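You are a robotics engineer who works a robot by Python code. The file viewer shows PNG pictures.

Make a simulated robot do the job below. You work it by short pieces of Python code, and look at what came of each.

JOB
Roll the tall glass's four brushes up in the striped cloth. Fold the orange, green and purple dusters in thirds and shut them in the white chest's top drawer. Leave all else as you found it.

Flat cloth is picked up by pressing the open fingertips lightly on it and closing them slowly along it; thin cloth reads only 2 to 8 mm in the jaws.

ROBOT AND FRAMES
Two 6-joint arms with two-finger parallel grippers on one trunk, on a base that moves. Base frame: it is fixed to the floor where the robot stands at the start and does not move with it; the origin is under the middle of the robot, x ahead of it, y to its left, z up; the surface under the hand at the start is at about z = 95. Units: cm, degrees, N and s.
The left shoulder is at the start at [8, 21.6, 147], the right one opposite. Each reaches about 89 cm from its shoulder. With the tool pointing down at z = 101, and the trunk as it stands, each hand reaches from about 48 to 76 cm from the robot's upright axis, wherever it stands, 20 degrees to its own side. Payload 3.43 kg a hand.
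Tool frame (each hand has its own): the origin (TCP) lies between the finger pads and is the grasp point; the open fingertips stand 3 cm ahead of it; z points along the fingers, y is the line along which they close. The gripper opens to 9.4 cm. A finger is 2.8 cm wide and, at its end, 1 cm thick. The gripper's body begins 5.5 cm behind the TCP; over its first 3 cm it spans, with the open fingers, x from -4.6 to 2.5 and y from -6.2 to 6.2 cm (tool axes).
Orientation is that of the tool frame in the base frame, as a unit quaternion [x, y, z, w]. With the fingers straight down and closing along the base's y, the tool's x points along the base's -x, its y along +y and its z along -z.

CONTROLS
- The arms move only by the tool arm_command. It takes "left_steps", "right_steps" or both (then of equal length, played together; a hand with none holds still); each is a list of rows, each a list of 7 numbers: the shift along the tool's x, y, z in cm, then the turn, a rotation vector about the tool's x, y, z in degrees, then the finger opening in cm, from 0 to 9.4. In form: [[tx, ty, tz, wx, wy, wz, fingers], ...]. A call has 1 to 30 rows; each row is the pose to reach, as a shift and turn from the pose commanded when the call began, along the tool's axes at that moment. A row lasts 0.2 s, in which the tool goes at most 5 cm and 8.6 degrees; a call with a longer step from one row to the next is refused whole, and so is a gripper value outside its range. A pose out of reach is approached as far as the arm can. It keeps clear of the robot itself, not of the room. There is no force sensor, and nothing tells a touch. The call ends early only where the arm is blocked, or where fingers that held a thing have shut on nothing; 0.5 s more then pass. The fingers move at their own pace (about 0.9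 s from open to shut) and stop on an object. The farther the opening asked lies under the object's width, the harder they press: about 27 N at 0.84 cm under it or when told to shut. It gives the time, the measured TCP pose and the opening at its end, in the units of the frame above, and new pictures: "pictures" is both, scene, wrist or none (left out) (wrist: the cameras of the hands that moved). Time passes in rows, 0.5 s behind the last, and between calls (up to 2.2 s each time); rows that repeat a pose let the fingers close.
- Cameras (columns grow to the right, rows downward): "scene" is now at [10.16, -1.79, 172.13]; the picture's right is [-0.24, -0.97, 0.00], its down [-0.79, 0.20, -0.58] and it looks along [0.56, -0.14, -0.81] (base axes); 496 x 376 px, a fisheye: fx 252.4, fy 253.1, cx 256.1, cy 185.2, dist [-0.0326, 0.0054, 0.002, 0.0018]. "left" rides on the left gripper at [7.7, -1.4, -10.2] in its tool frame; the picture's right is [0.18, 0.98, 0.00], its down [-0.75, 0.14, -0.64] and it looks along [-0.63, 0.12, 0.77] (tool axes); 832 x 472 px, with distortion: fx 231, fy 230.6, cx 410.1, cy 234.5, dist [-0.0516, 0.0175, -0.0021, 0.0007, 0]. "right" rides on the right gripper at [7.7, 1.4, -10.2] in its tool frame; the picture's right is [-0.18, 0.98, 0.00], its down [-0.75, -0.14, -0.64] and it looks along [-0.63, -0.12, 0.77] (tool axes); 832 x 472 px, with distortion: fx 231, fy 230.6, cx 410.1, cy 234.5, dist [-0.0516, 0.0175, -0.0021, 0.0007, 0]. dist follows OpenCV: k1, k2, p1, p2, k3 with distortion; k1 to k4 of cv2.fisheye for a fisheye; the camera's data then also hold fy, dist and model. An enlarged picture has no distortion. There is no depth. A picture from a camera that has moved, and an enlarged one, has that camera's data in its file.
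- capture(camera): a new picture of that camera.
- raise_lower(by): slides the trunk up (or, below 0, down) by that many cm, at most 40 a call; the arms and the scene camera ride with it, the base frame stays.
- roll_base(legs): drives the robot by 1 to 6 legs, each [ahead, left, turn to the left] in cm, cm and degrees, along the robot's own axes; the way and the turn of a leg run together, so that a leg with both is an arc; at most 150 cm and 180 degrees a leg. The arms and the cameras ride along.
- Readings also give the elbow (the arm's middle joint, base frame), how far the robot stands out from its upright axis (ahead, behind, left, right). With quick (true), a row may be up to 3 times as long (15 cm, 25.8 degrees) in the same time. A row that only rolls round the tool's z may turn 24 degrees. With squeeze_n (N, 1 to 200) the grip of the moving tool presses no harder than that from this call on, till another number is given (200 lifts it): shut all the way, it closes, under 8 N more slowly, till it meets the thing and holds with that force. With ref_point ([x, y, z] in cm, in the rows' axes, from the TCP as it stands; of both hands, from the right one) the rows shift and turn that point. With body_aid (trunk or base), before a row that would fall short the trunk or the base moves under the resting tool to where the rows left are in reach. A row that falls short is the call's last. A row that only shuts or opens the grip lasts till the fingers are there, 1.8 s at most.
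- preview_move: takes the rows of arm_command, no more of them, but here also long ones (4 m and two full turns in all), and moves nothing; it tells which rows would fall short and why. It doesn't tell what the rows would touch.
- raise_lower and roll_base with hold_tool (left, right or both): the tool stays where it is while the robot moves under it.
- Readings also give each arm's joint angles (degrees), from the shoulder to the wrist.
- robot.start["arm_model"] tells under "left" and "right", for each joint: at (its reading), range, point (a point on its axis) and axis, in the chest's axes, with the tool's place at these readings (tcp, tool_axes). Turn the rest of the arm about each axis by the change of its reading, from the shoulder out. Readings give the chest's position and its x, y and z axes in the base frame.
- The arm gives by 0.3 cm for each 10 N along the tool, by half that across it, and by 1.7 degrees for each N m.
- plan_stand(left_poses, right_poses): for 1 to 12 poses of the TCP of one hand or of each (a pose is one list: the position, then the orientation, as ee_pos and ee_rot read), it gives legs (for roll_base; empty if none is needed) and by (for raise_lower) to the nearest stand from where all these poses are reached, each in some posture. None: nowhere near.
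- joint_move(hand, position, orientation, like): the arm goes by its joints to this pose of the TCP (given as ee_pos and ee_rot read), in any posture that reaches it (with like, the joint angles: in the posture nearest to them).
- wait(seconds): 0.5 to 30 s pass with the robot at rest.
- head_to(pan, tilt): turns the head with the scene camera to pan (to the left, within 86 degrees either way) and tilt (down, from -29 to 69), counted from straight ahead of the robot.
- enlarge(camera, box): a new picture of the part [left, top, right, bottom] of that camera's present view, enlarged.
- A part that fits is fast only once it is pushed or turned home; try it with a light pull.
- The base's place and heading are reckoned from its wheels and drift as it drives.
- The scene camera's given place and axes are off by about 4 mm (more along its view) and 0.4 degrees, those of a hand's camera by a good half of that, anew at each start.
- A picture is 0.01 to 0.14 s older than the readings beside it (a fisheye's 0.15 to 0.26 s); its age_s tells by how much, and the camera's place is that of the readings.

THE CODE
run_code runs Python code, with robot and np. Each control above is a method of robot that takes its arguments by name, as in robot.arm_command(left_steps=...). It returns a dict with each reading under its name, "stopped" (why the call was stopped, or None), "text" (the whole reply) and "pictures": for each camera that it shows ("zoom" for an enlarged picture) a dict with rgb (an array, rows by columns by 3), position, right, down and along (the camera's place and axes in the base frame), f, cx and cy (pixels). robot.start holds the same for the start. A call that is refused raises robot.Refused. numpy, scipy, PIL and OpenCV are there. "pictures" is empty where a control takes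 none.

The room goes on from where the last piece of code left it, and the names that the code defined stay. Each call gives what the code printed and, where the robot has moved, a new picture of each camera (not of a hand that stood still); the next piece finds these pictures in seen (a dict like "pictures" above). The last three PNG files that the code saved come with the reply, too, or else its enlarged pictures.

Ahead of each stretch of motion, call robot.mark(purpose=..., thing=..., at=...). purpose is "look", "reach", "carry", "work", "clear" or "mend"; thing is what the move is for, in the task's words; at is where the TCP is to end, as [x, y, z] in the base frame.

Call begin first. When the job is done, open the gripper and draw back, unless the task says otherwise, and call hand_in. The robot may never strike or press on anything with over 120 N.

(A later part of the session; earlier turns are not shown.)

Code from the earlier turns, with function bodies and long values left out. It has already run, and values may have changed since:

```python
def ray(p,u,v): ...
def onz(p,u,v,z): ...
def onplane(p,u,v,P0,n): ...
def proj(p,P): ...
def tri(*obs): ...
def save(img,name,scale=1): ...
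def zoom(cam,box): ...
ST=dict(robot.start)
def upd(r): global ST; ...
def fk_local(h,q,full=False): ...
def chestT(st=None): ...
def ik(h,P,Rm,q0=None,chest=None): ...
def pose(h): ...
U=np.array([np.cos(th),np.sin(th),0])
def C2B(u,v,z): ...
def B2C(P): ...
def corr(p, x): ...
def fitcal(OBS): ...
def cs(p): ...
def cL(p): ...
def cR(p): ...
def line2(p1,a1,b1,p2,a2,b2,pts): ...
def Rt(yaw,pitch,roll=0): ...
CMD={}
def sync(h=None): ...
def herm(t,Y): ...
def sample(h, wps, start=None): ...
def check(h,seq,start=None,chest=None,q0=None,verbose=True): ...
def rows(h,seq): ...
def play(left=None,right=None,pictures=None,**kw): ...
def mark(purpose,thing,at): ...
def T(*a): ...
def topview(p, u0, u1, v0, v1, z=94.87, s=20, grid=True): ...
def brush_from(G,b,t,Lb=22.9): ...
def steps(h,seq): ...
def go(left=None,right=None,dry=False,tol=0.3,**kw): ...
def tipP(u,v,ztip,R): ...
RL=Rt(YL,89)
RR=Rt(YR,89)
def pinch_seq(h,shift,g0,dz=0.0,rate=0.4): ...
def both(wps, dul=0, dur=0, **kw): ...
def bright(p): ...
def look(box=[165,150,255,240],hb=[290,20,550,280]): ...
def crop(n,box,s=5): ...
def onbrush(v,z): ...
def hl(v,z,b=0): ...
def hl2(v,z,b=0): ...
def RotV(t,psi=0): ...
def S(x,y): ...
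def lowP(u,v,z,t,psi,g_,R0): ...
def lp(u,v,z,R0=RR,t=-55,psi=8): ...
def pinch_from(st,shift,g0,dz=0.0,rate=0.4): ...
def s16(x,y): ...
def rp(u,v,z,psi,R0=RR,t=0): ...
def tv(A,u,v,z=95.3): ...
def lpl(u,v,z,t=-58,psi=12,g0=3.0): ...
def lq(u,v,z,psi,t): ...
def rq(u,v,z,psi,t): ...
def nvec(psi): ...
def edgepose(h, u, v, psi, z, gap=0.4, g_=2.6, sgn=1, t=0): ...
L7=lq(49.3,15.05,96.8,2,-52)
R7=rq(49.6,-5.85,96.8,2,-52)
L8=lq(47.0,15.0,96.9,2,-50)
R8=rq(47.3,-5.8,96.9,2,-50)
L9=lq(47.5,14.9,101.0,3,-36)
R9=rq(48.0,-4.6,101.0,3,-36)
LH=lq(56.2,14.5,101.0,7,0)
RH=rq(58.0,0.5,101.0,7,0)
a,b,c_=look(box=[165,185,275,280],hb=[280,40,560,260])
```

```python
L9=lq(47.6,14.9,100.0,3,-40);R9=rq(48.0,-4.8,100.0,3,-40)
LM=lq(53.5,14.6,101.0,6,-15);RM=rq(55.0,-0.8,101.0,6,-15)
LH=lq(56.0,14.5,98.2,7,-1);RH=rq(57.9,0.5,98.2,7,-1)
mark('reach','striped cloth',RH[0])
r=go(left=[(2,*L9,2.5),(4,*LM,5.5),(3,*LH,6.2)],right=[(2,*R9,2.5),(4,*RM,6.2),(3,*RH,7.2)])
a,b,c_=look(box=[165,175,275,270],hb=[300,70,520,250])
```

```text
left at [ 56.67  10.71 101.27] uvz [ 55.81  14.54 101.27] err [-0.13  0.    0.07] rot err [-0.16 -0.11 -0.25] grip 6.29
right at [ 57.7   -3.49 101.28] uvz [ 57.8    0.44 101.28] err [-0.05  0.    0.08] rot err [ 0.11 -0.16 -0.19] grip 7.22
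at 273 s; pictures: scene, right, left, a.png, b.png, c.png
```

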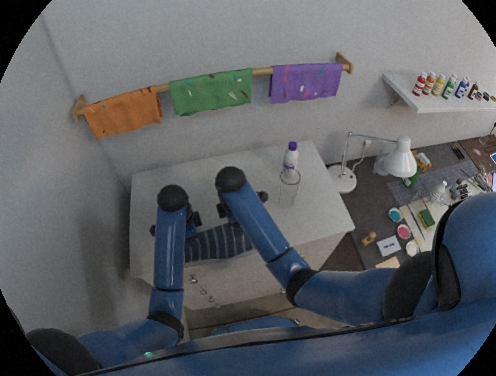

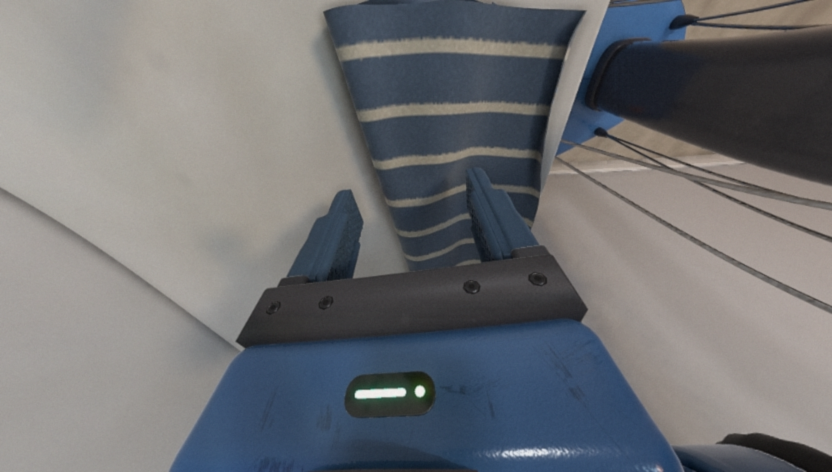

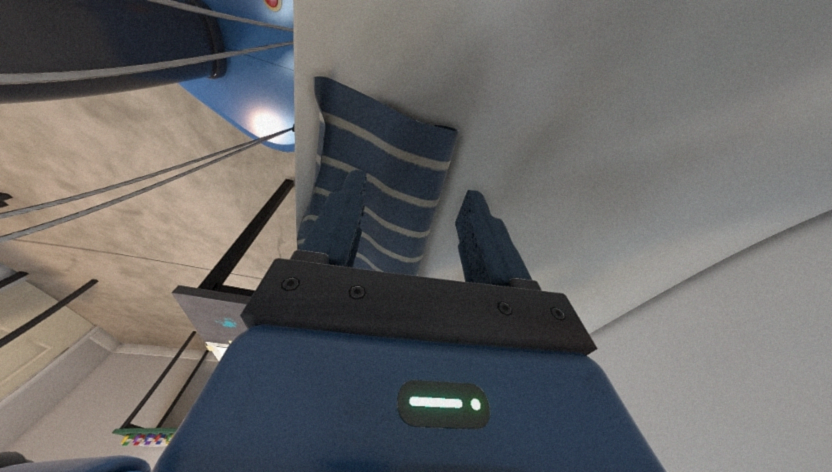

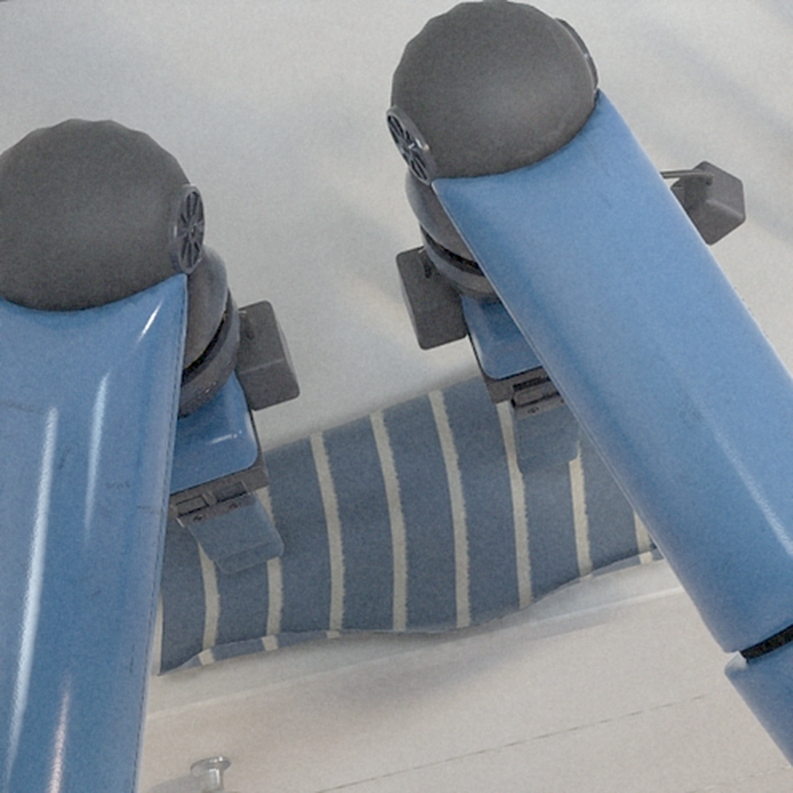

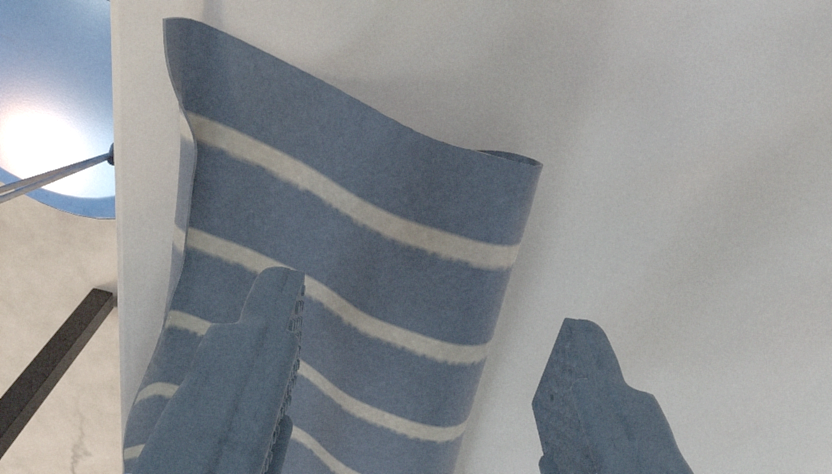

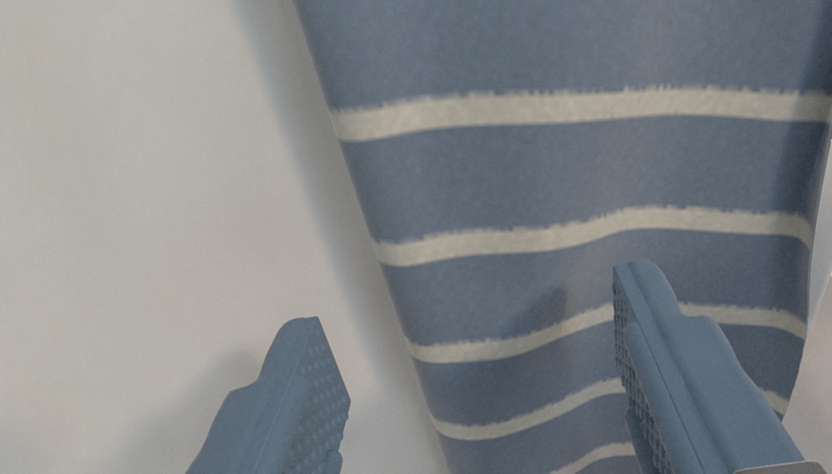

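```python
LG=lq(56.1,14.5,95.25,7,0);RG=rq(58.0,0.5,95.25,7,0)
mark('reach','striped cloth',RG[0])
r=go(left=[(4,*LG,6.2)],right=[(4,*RG,7.2)])
a,b,c_=look(box=[165,175,275,270],hb=[300,40,520,240])
```

```text
left at [56.88 10.72 98.31] uvz [56.02 14.56 98.31] err [-0.07  0.02  0.06] rot err [ 0.19 -0.13 -0.34] grip 6.29
right at [57.78 -3.46 98.31] uvz [57.88  0.48 98.31] err [-0.12  0.04  0.06] rot err [-0.11 -0.11 -0.18] grip 7.22
at 275 s; pictures: scene, right, left, a.png, b.png, c.png
```

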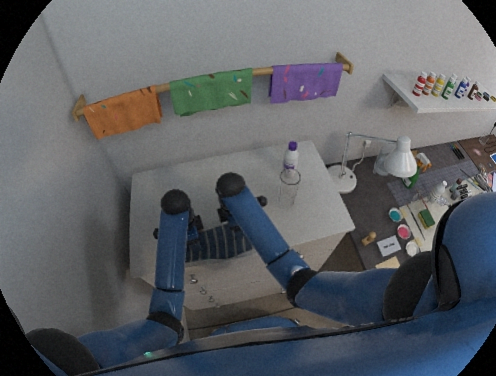

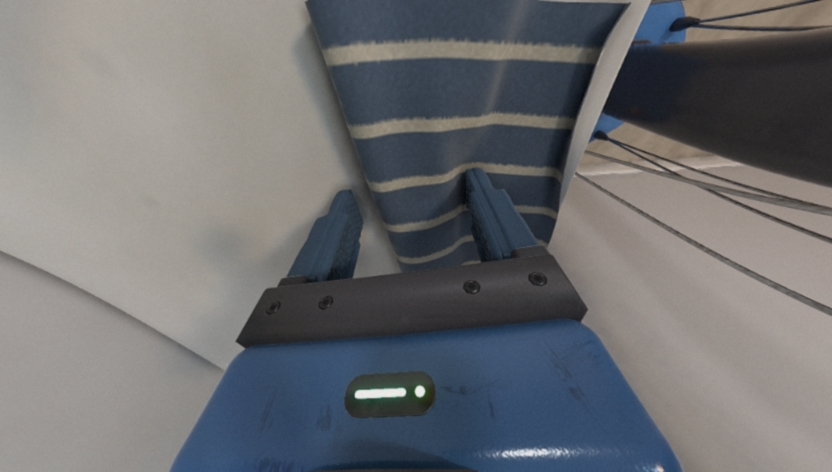

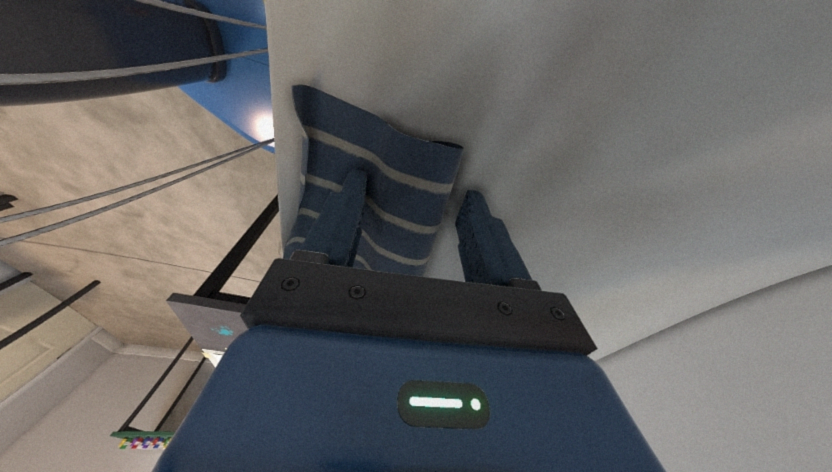

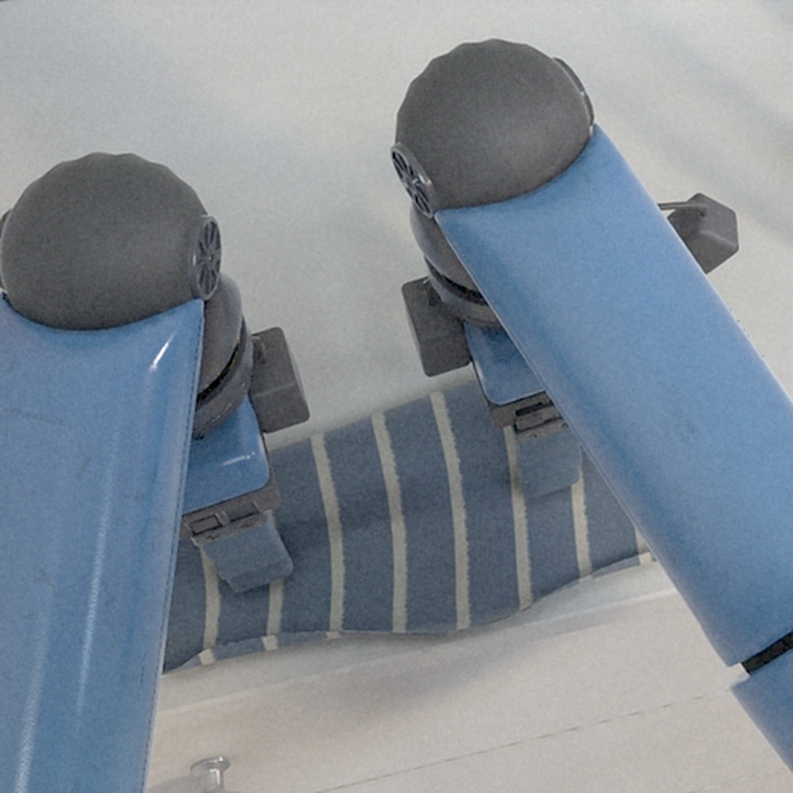

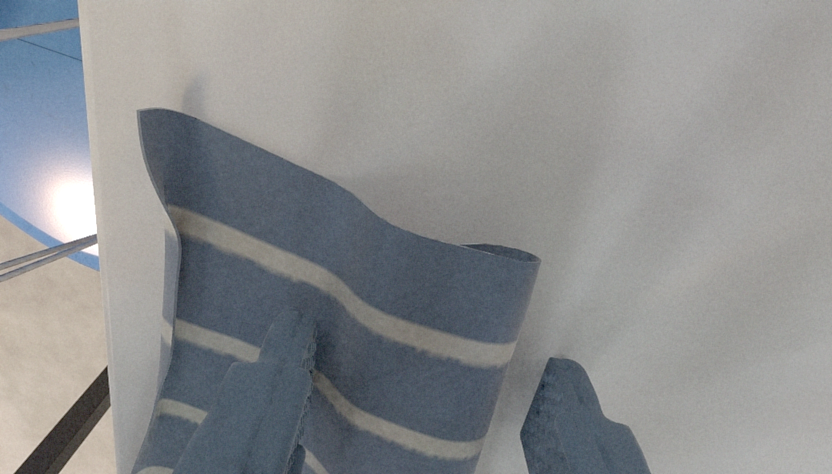

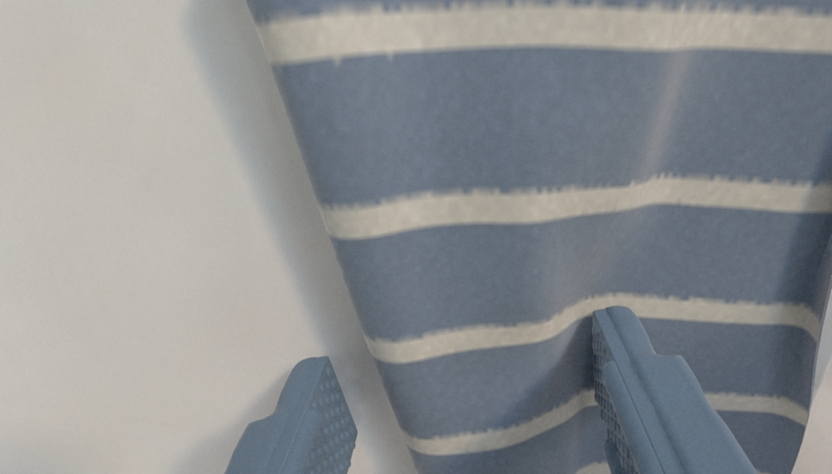

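```python
mark('work','striped cloth',RG[0])
LG2=lq(55.9,14.5,95.22,7,0);RG2=rq(58.0,0.5,95.22,7,0)
r=go(left=[(8,*LG2,2.9),(1,*LG2,2.9)],right=[(8,*RG2,3.4),(1,*RG2,3.4)],squeeze_n=7)
a,b,c_=look(box=[165,175,275,270],hb=[300,0,520,220])
```

```text
left at [56.68 10.75 98.3 ] uvz [55.82 14.58 98.3 ] err [-0.07  0.03  0.08] rot err [ 0.19 -0.13 -0.18] grip 2.77
right at [57.84 -3.47 98.32] uvz [57.94  0.47 98.32] err [-0.06  0.03  0.1 ] rot err [-0.11  0.05 -0.1 ] grip 3.59
at 280 s; pictures: scene, right, left, a.png, b.png, c.png
```

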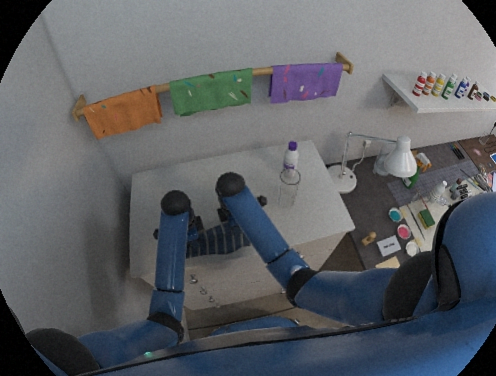

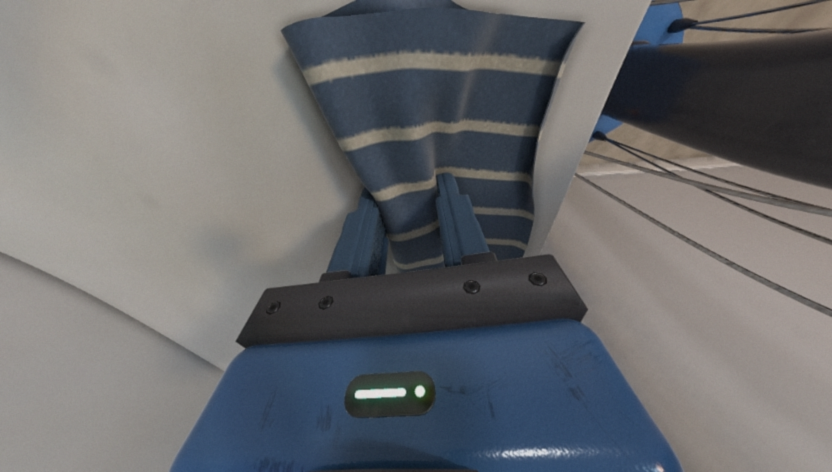

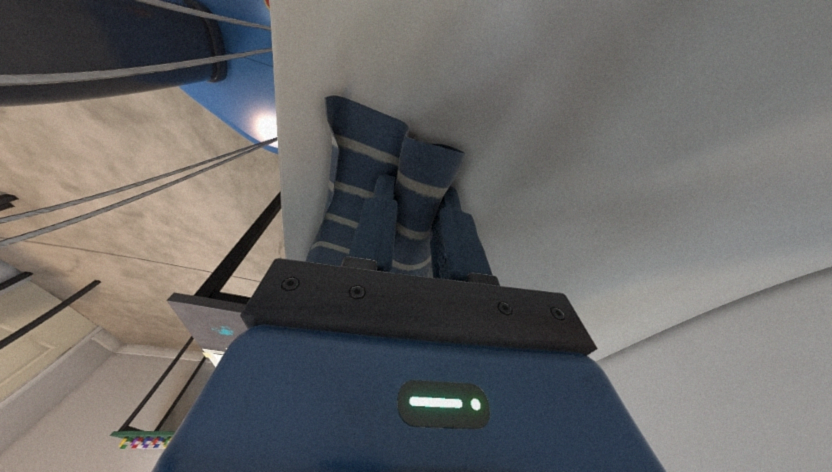

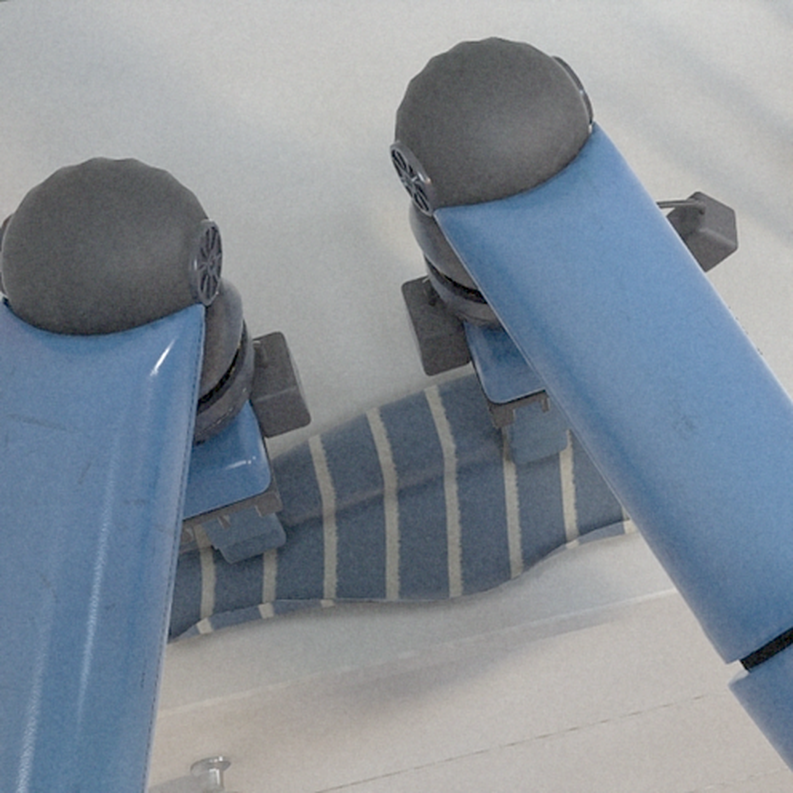

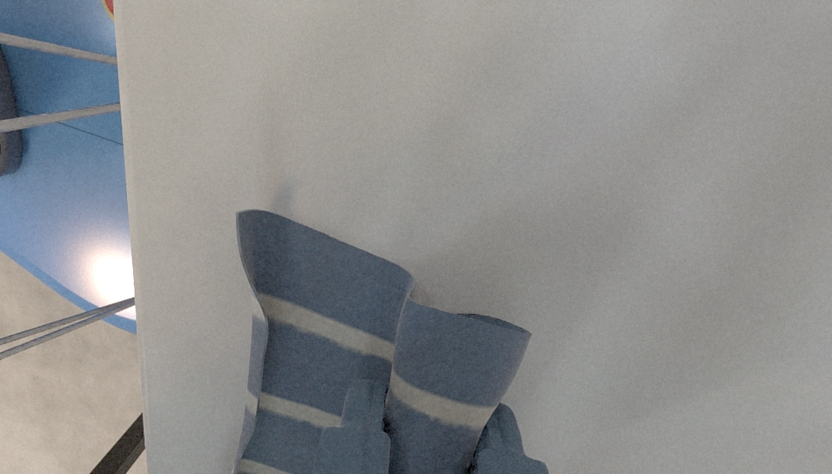

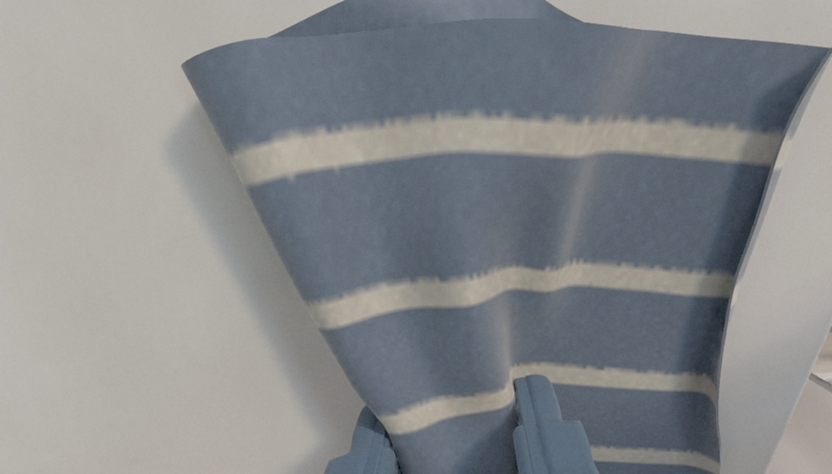

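```python
r=go(left=[(5,*LG2,1.25),(1,*LG2,1.25)],right=[(5,*RG2,1.7),(1,*RG2,1.7)],squeeze_n=7)
a,b,c_=look(box=[165,175,275,270],hb=[300,0,520,220])
```

```text
left at [56.65 10.7  98.25] uvz [55.79 14.53 98.25] err [-0.1  -0.02  0.03] rot err [ 0.11 -0.05 -0.18] grip 1.18
right at [57.79 -3.48 98.32] uvz [57.89  0.46 98.32] err [-0.11  0.02  0.1 ] rot err [-0.11  0.05  0.22] grip 1.78
at 288 s; pictures: scene, right, left, a.png, b.png, c.png
```

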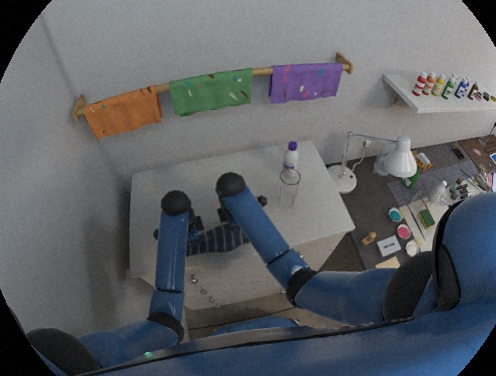

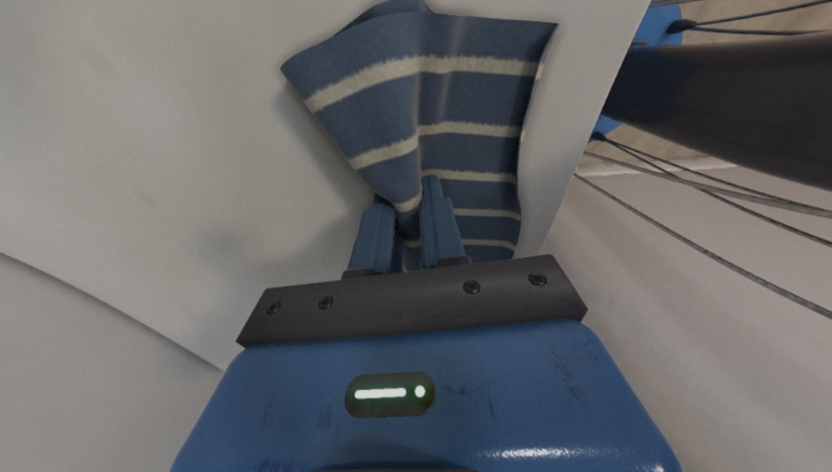

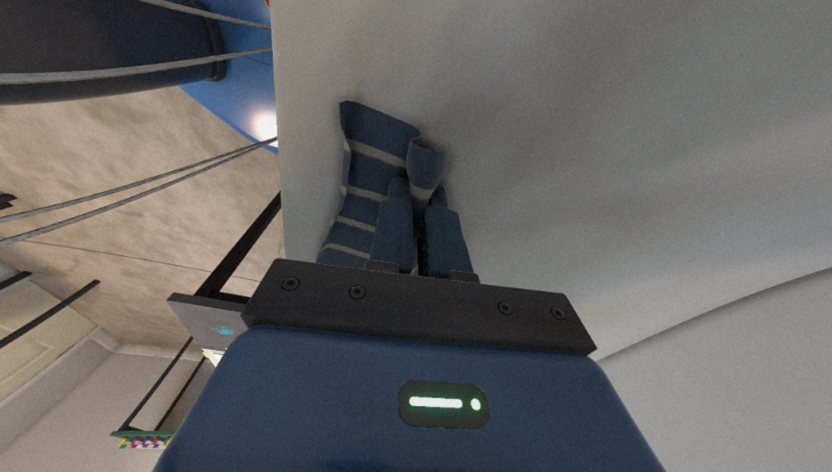

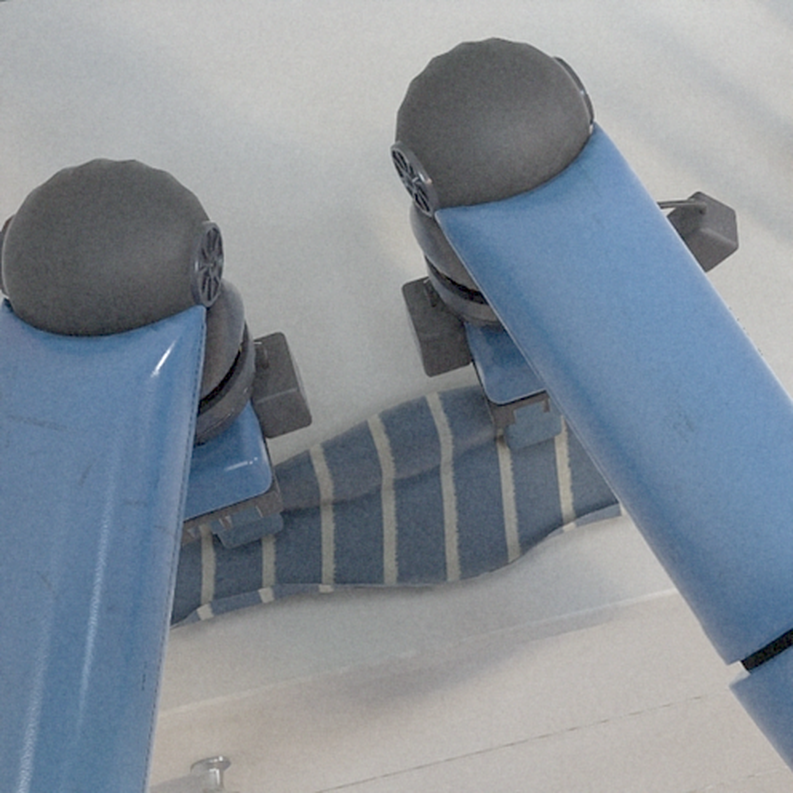

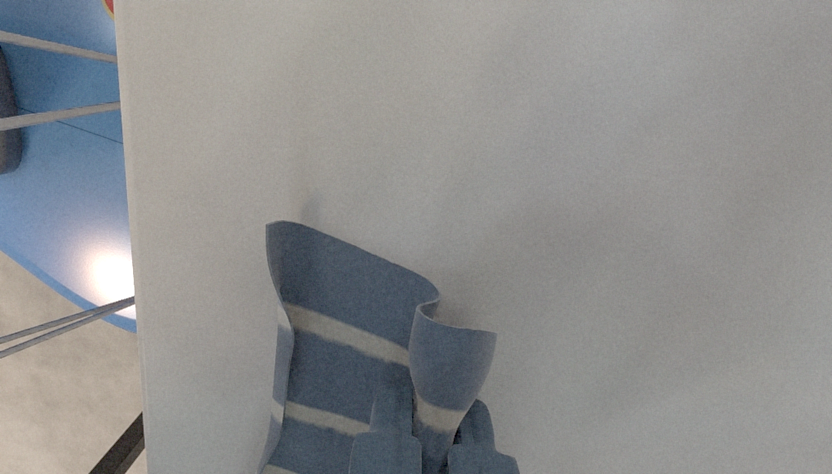

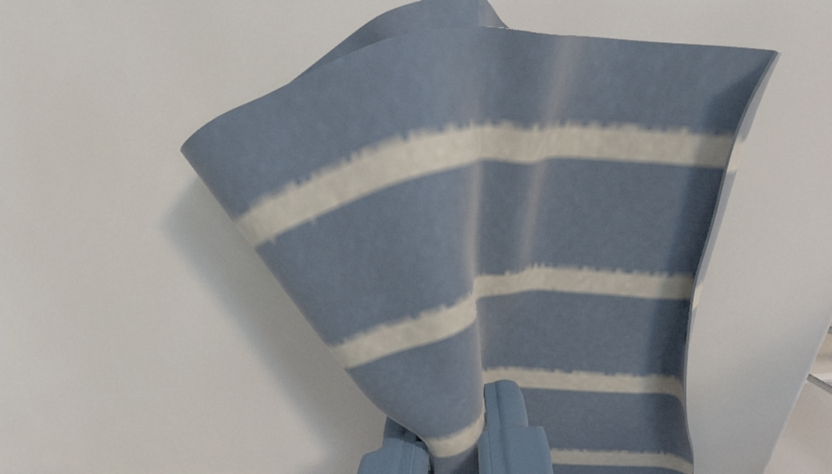

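```python
r=play(left=[(*LG2,0.6)],right=[(*RG2,1.25)],squeeze_n=7)
print(r['text'][:600])
a,b,c_=look(box=[165,175,275,270],hb=[340,110,500,260])
```

```text
left at [56.66 10.7  98.28] uvz [55.8  14.53 98.28] err [-0.09 -0.02  0.06] rot err [ 0.11 -0.05 -0.18] grip 0.89
right at [57.78 -3.48 98.34] uvz [57.88  0.46 98.34] err [-0.12  0.02  0.12] rot err [-0.11  0.05  0.22] grip 1.7
t: 289.0
left_ee_pos: [56.66, 10.7, 98.28]
left_ee_rot: [0.689, 0.725, -0.005, 0.006]
left_grip_width: 0.89
left_joint angles: [-16.7, 8.9, 0.0, 100.4, 0.8, -108.9, -66.3]
left_elbow: [27.4, 21.9, 111.8]
right_ee_pos: [57.78, -3.48, 98.34]
right_ee_rot: [0.727, -0.686, -0.006, -0.005]
right_grip_width: 1.7
right_joint angles: [-22.3, 14.8, 0.0, 92.5, 0.9, -107.2, -74.6]
right_elbow: [28.0, -13.8, 112.9]
left joints allow a turn about the tool's z of: [100.0, -230.0]
right joints allow a turn about the tool's z of: [240.0, -90.0]
trunk travel left (down, up): [-80.1, 3.9]
robot x, y, heading: [
at 291 s; pictures: scene, left, a.png, b.png, c.png
```

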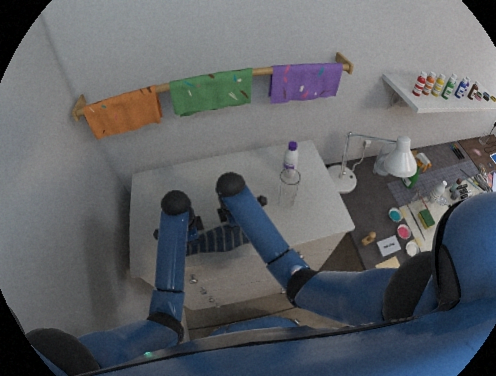

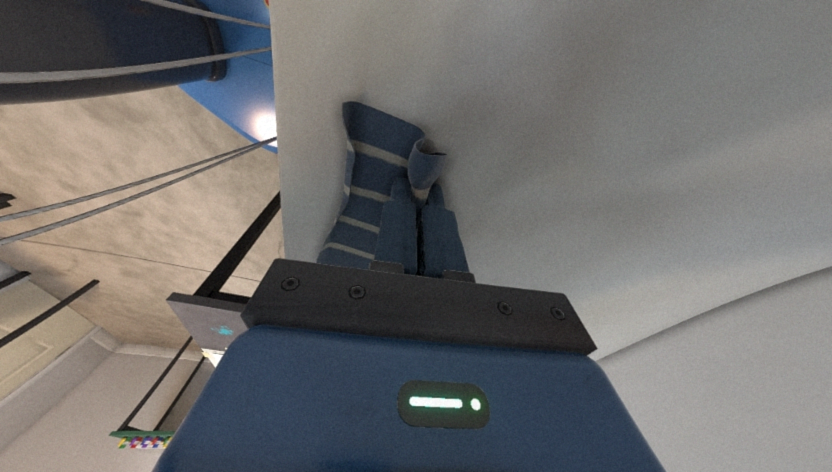

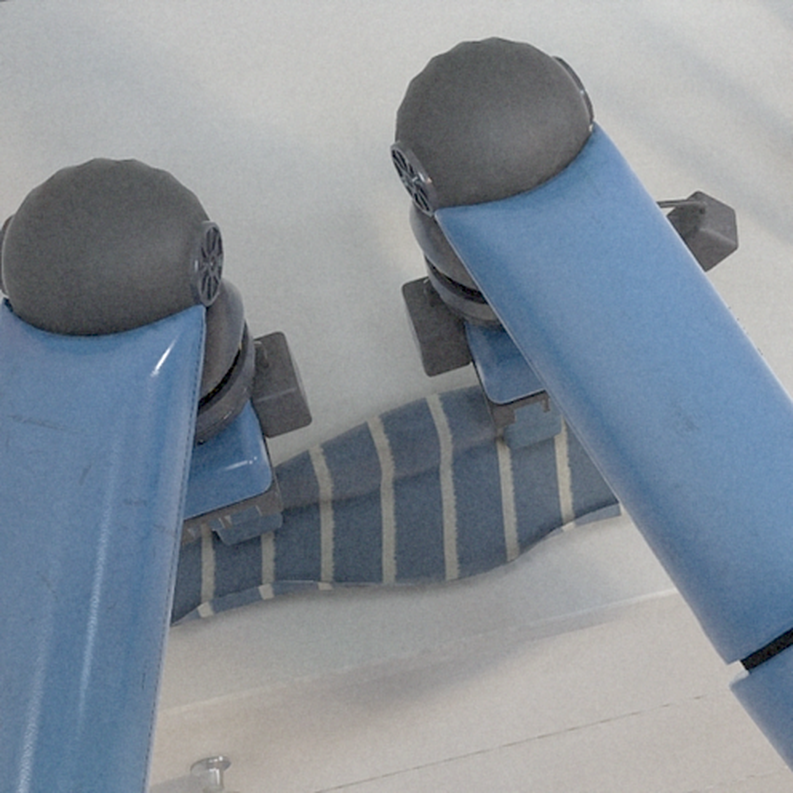

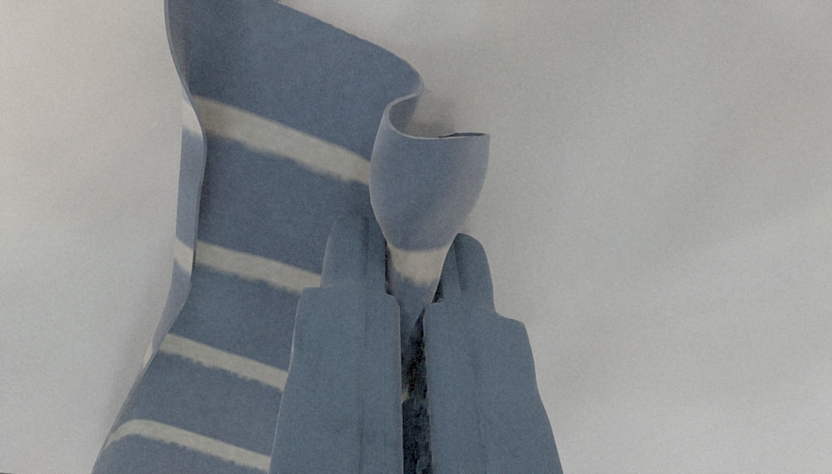

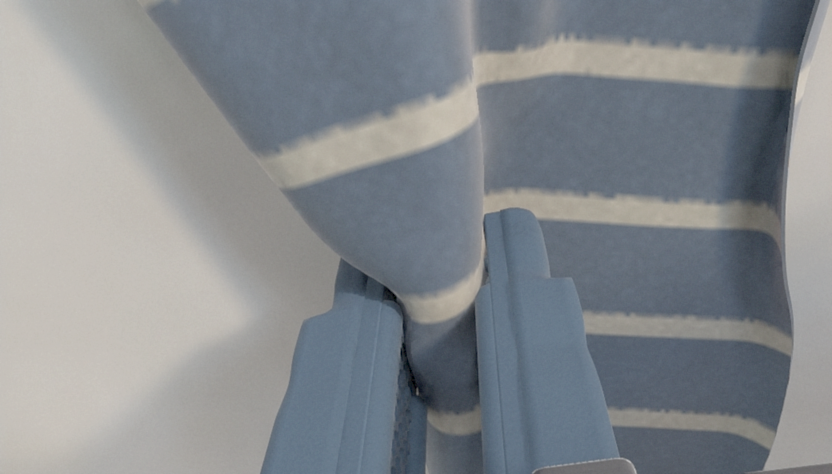

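```python
for u in (60,64,68,72,76,80):
    row=[]
    for t in range(-10,61,5):
        ok=[]
        for z in (96.5,101):
            es=[ik(h,*f(u,v,z,0,t),q0=[-15,40,0,60,0,-100,-72])[1] for h,f,v in (('left',lq,17),('right',rq,3))]
            ok.append(max(es)<0.1)
        row.append('%d%s'%(t,'B' if all(ok) else 'l' if ok[0] else 'h' if ok[1] else '-'))
    print(u,' '.join(row))
```

```text
60 -10B -5B 0l 5l 10- 15- 20- 25- 30- 35- 40- 45- 50- 55- 60-
64 -10B -5B 0B 5l 10l 15l 20l 25l 30- 35- 40- 45- 50- 55- 60-
68 -10B -5B 0B 5B 10B 15l 20l 25h 30- 35- 40- 45- 50- 55- 60-
72 -10B -5B 0B 5B 10B 15h 20- 25- 30- 35- 40- 45- 50- 55- 60-
76 -10B -5B 0B 5h 10- 15- 20- 25- 30- 35- 40- 45- 50- 55- 60-
80 -10B -5h 0- 5- 10- 15- 20- 25- 30- 35- 40- 45- 50- 55- 60-
at 291 s; pictures: none, as the robot has not moved
```

```python
print(CMD['left'][2], CMD['right'][2], ST['t'])
M0=C2B(56.95,7.5,95.22);PSI0=8.5
G0={'left':CMD['left'][:2],'right':CMD['right'][:2]}
def both(u,v,z,psi,t):
    Rx=RotV(t,psi)@RotV(0,PSI0).T
    return {h:(C2B(u,v,z)+Rx@(G0[h][0]-M0),Rx@G0[h][1]) for h in G0}
def go2(wps,gl,gr,**kw):
    B=[(w[0],both(*w[1:])) for w in wps]
    return go(left=[(n,*b_['left'],gl) for n,b_ in B],right=[(n,*b_['right'],gr) for n,b_ in B],**kw)
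mark('work','striped cloth',both(66,7.5,103,5,-4)['right'][0])
r=go2([(4,57.6,7.5,98.2,8.5,-3),(4,61,7.5,101.8,7,-5),(4,66,7.5,103,5,-4)],0.6,1.25)
a,b,c_=look(box=[165,160,275,260],hb=[290,0,550,250])
```

```text
0.6 1.25 289.0
left at [ 65.92  10.12 106.07] uvz [ 65.08  14.58 106.07] err [-0.09  0.    0.08] rot err [-0.06 -0.22 -0.21] grip 0.81
right at [ 66.16  -4.14 106.06] uvz [ 66.29   0.37 106.06] err [-0.13 -0.    0.07] rot err [ 0.21 -0.05 -0.03] grip 1.66
at 295 s; pictures: scene, right, left, a.png, b.png, c.png
```

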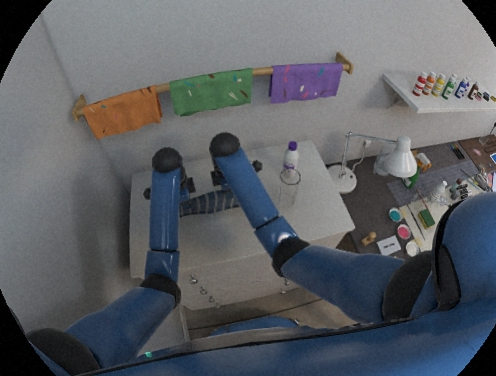

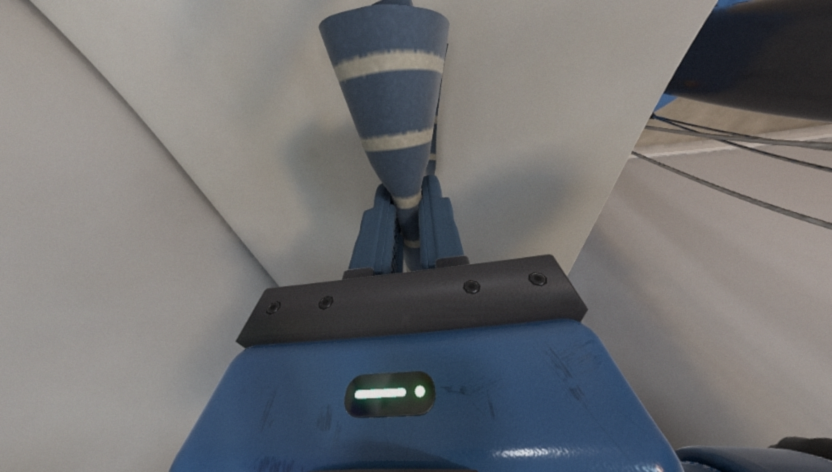

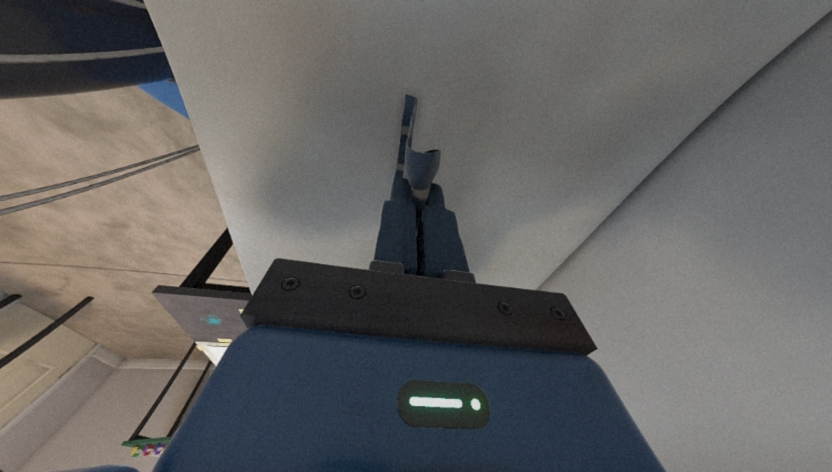

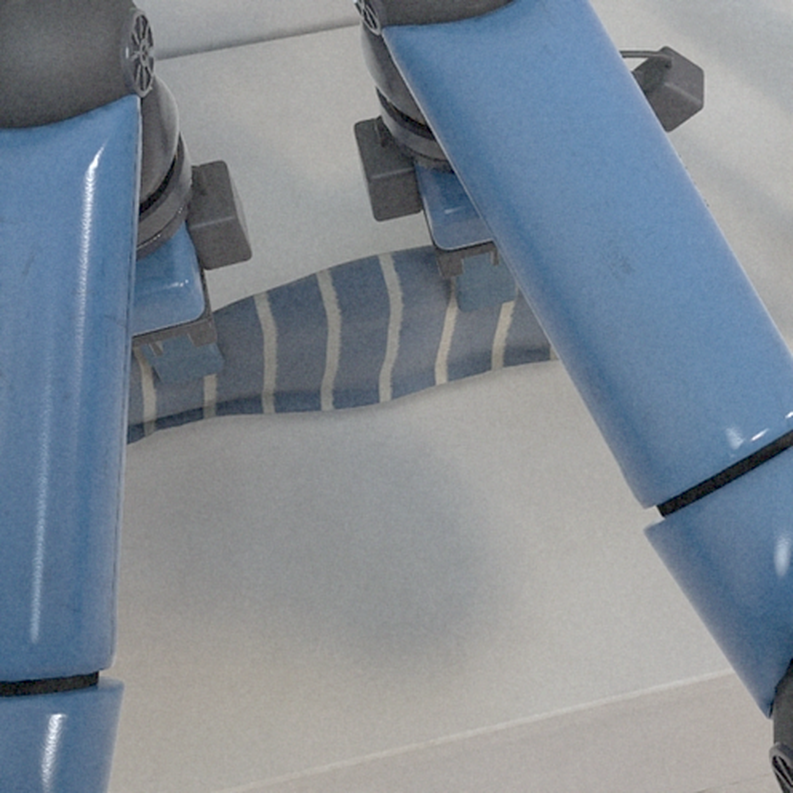

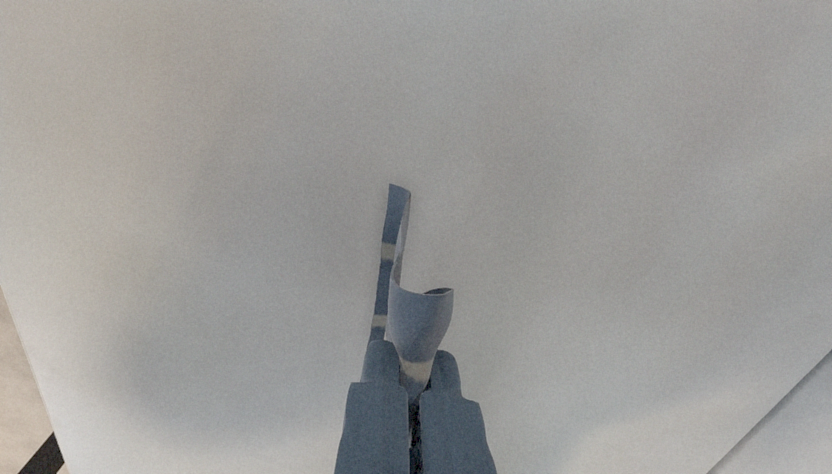

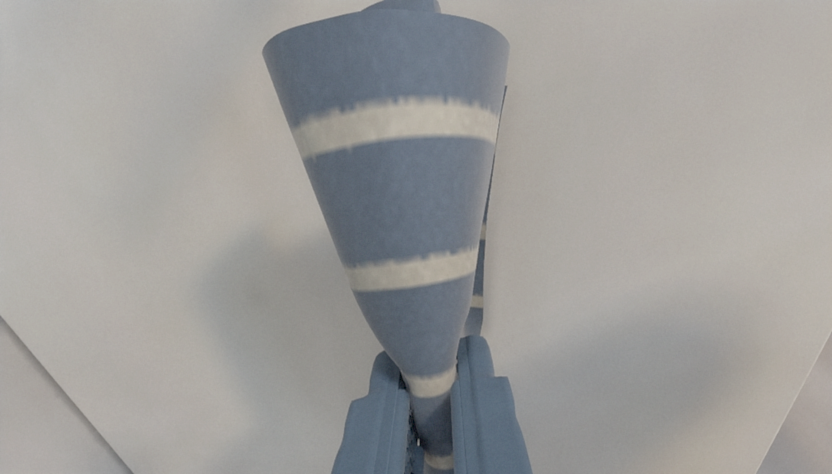

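```python
W_=[(4,76,7.5,103,2,-10),(3,80.6,7.5,101.8,0,-12),(3,79.2,7.5,99.6,0,-8),(4,76.0,7.5,97.6,0,0),(3,73.6,7.5,96.3,0,6),(2,72.5,7.5,95.75,0,10)]
go2(W_,0.6,1.25,dry=True)
mark('work','striped cloth',both(*W_[-1][1:])['right'][0])
r=go2(W_,0.6,1.25)
a,b,c_=look(box=[165,140,275,240],hb=[270,0,550,250])
```

```text
left n 19 step 3.3 cm 2.5 deg, ik err 0.00, joint step 7 
   qmin [ -14.   26.    0.   36.   -1. -111.  -81.] qmax [-11.  48.   0.  90.   3. -86. -73.] end [-11.  48.   0.  36.   3. -94. -81.] 
   elbow end [ 47.  18. 126.] min z elbow/wrist 116.0 119.0
right n 19 step 3.1 cm 2.5 deg, ik err 0.00, joint step 7 
   qmin [ -19.   29.    0.   26.   -2. -108.  -75.] qmax [-16.  54.   0.  84.   4. -84. -73.] end [-16.  54.   0.  26.   4. -89. -73.] 
   elbow end [ 47. -11. 128.] min z elbow/wrist 117.0 119.0
left at [73.72  9.56 98.75] uvz [72.9  14.55 98.75] err [-0.12 -0.07  0.05] rot err [ 0.29 -0.16 -0.  ] grip 0.81
right at [72.77 -4.63 98.8 ] uvz [72.92  0.33 98.8 ] err [-0.11 -0.03  0.1 ] rot err [ 0.    0.03 -0.13] grip 1.66
at 299 s; pictures: scene, right, left, a.png, b.png, c.png
```

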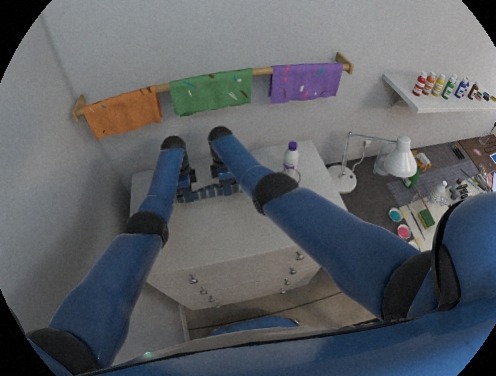

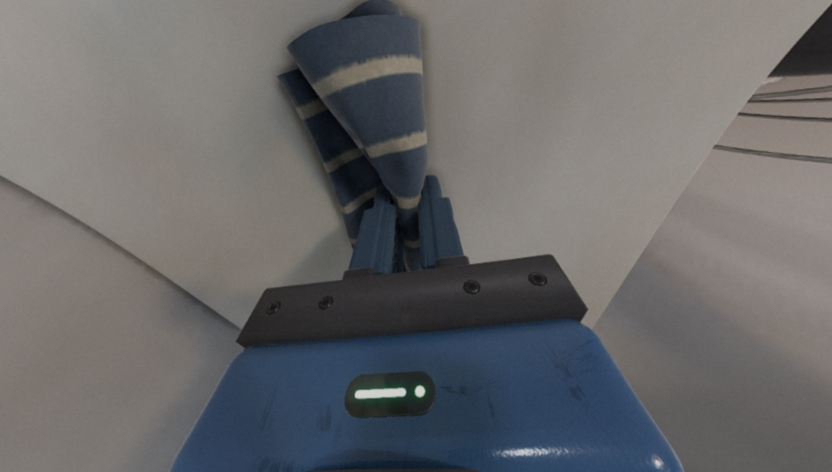

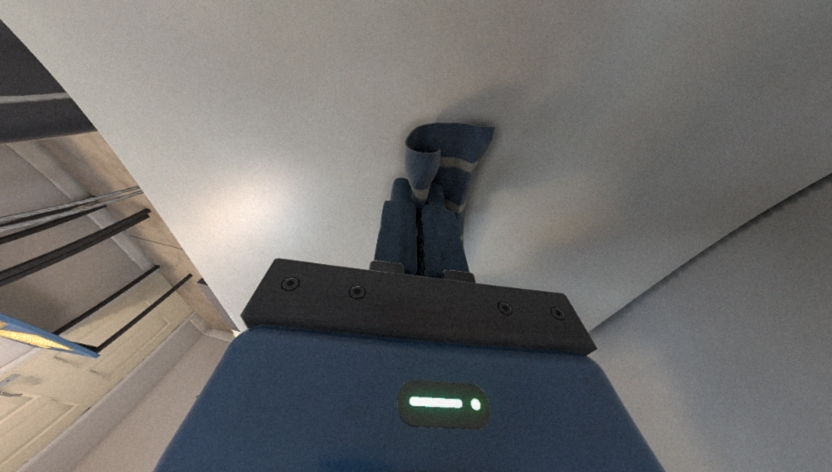

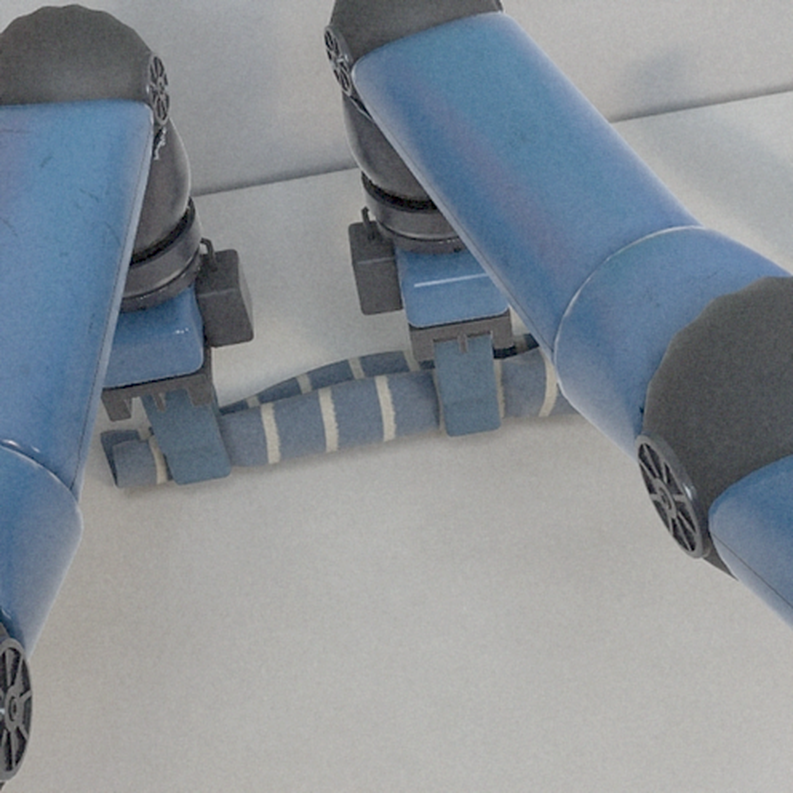

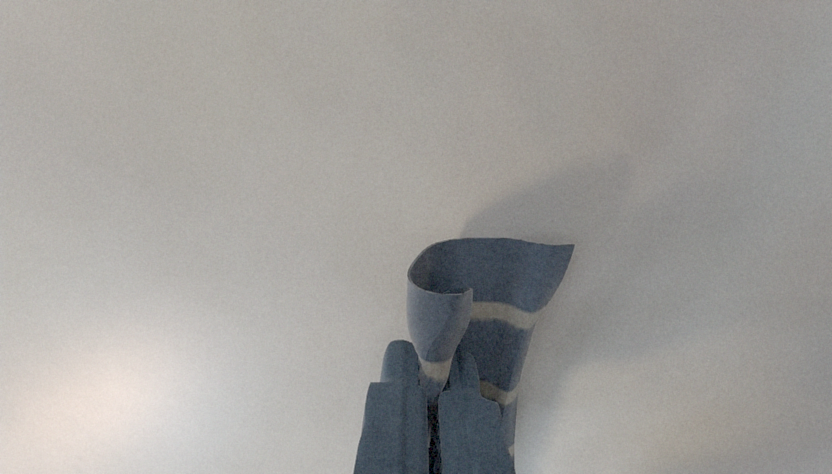

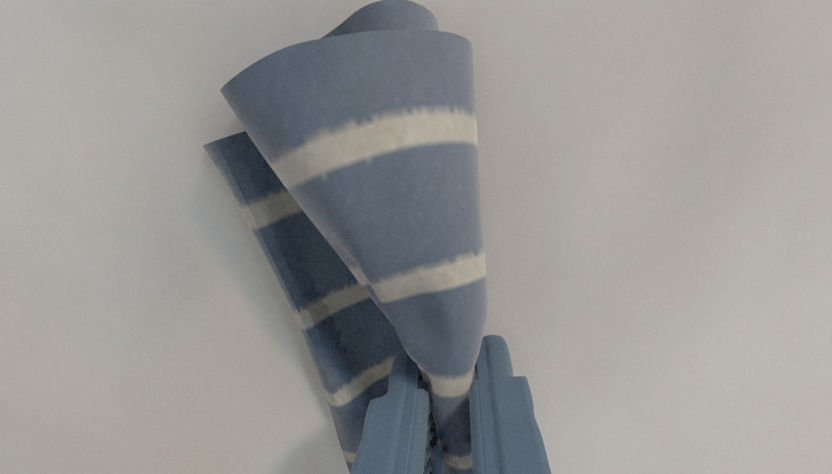

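```python
def rearfix(h,u_rear,v,z,t,g_):
    # pose with the near finger's inner tip edge at (u_rear, z)
    R=RotV(t,0)@(RL if h=='left' else RR);n=RotV(t,0)@U
    return C2B(u_rear,v,z)+n*g_/2-3*R[:,2],R
cur={}
for h,g_ in (('left',0.85),('right',1.7)):
    P,R,_=CMD[h];n=RotV(10,0)@U
    cur[h]=B2C(P+3*R[:,2]-n*g_/2);print(h,cur[h])
wl=[(2,*rearfix('left',cur['left'][0],cur['left'][1],cur['left'][2]+0.15,9,1.9),1.9),(5,*rearfix('left',cur['left'][0]+0.1,cur['left'][1],cur['left'][2]+0.4,4,4.6),4.6)]
wr=[(2,*rearfix('right',cur['right'][0],cur['right'][1],cur['right'][2]+0.15,9,2.7),2.7),(5,*rearfix('right',cur['right'][0]+0.1,cur['right'][1],cur['right'][2]+0.35,4,5.6),5.6)]
CMD['left']=(*CMD['left'][:2],1.2);CMD['right']=(*CMD['right'][:2],1.8)
mark('work','striped cloth',wr[-1][1])
go(left=wl,right=wr,dry=True)
r=go(left=wl,right=wr,squeeze_n=200)
a,b,c_=look(box=[165,140,275,240],hb=[270,0,550,250])
```

```text
left [72.08 14.58 95.82]
right [71.67  0.42 95.9 ]
left n 7 step 0.3 cm 1.3 deg, ik err 0.00, joint step 2 
   qmin [-11.  46.   0.  36.   2. -94. -80.] qmax [-11.  48.   0.  41.   3. -91. -79.] end [-11.  46.   0.  41.   2. -91. -79.] 
   elbow end [ 46.  18. 125.] min z elbow/wrist 125.0 119.0
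right n 7 step 0.3 cm 1.3 deg, ik err 0.00, joint step 3 
   qmin [-16.  51.   0.  26.   2. -88. -75.] qmax [-16.  54.   0.  33.   4. -87. -74.] end [-16.  51.   0.  33.   2. -87. -74.] 
   elbow end [ 46. -12. 127.] min z elbow/wrist 127.0 119.0
left at [75.42  9.48 99.19] uvz [74.6  14.59 99.19] err [-0.08 -0.04  0.13] rot err [-0.12 -0.14 -0.19] grip 4.59
right at [74.55 -4.75 99.14] uvz [74.7   0.33 99.14] err [-0.07 -0.03  0.1 ] rot err [-0.16  0.26 -0.11] grip 5.59
at 301 s; pictures: scene, right, left, a.png, b.png, c.png
```

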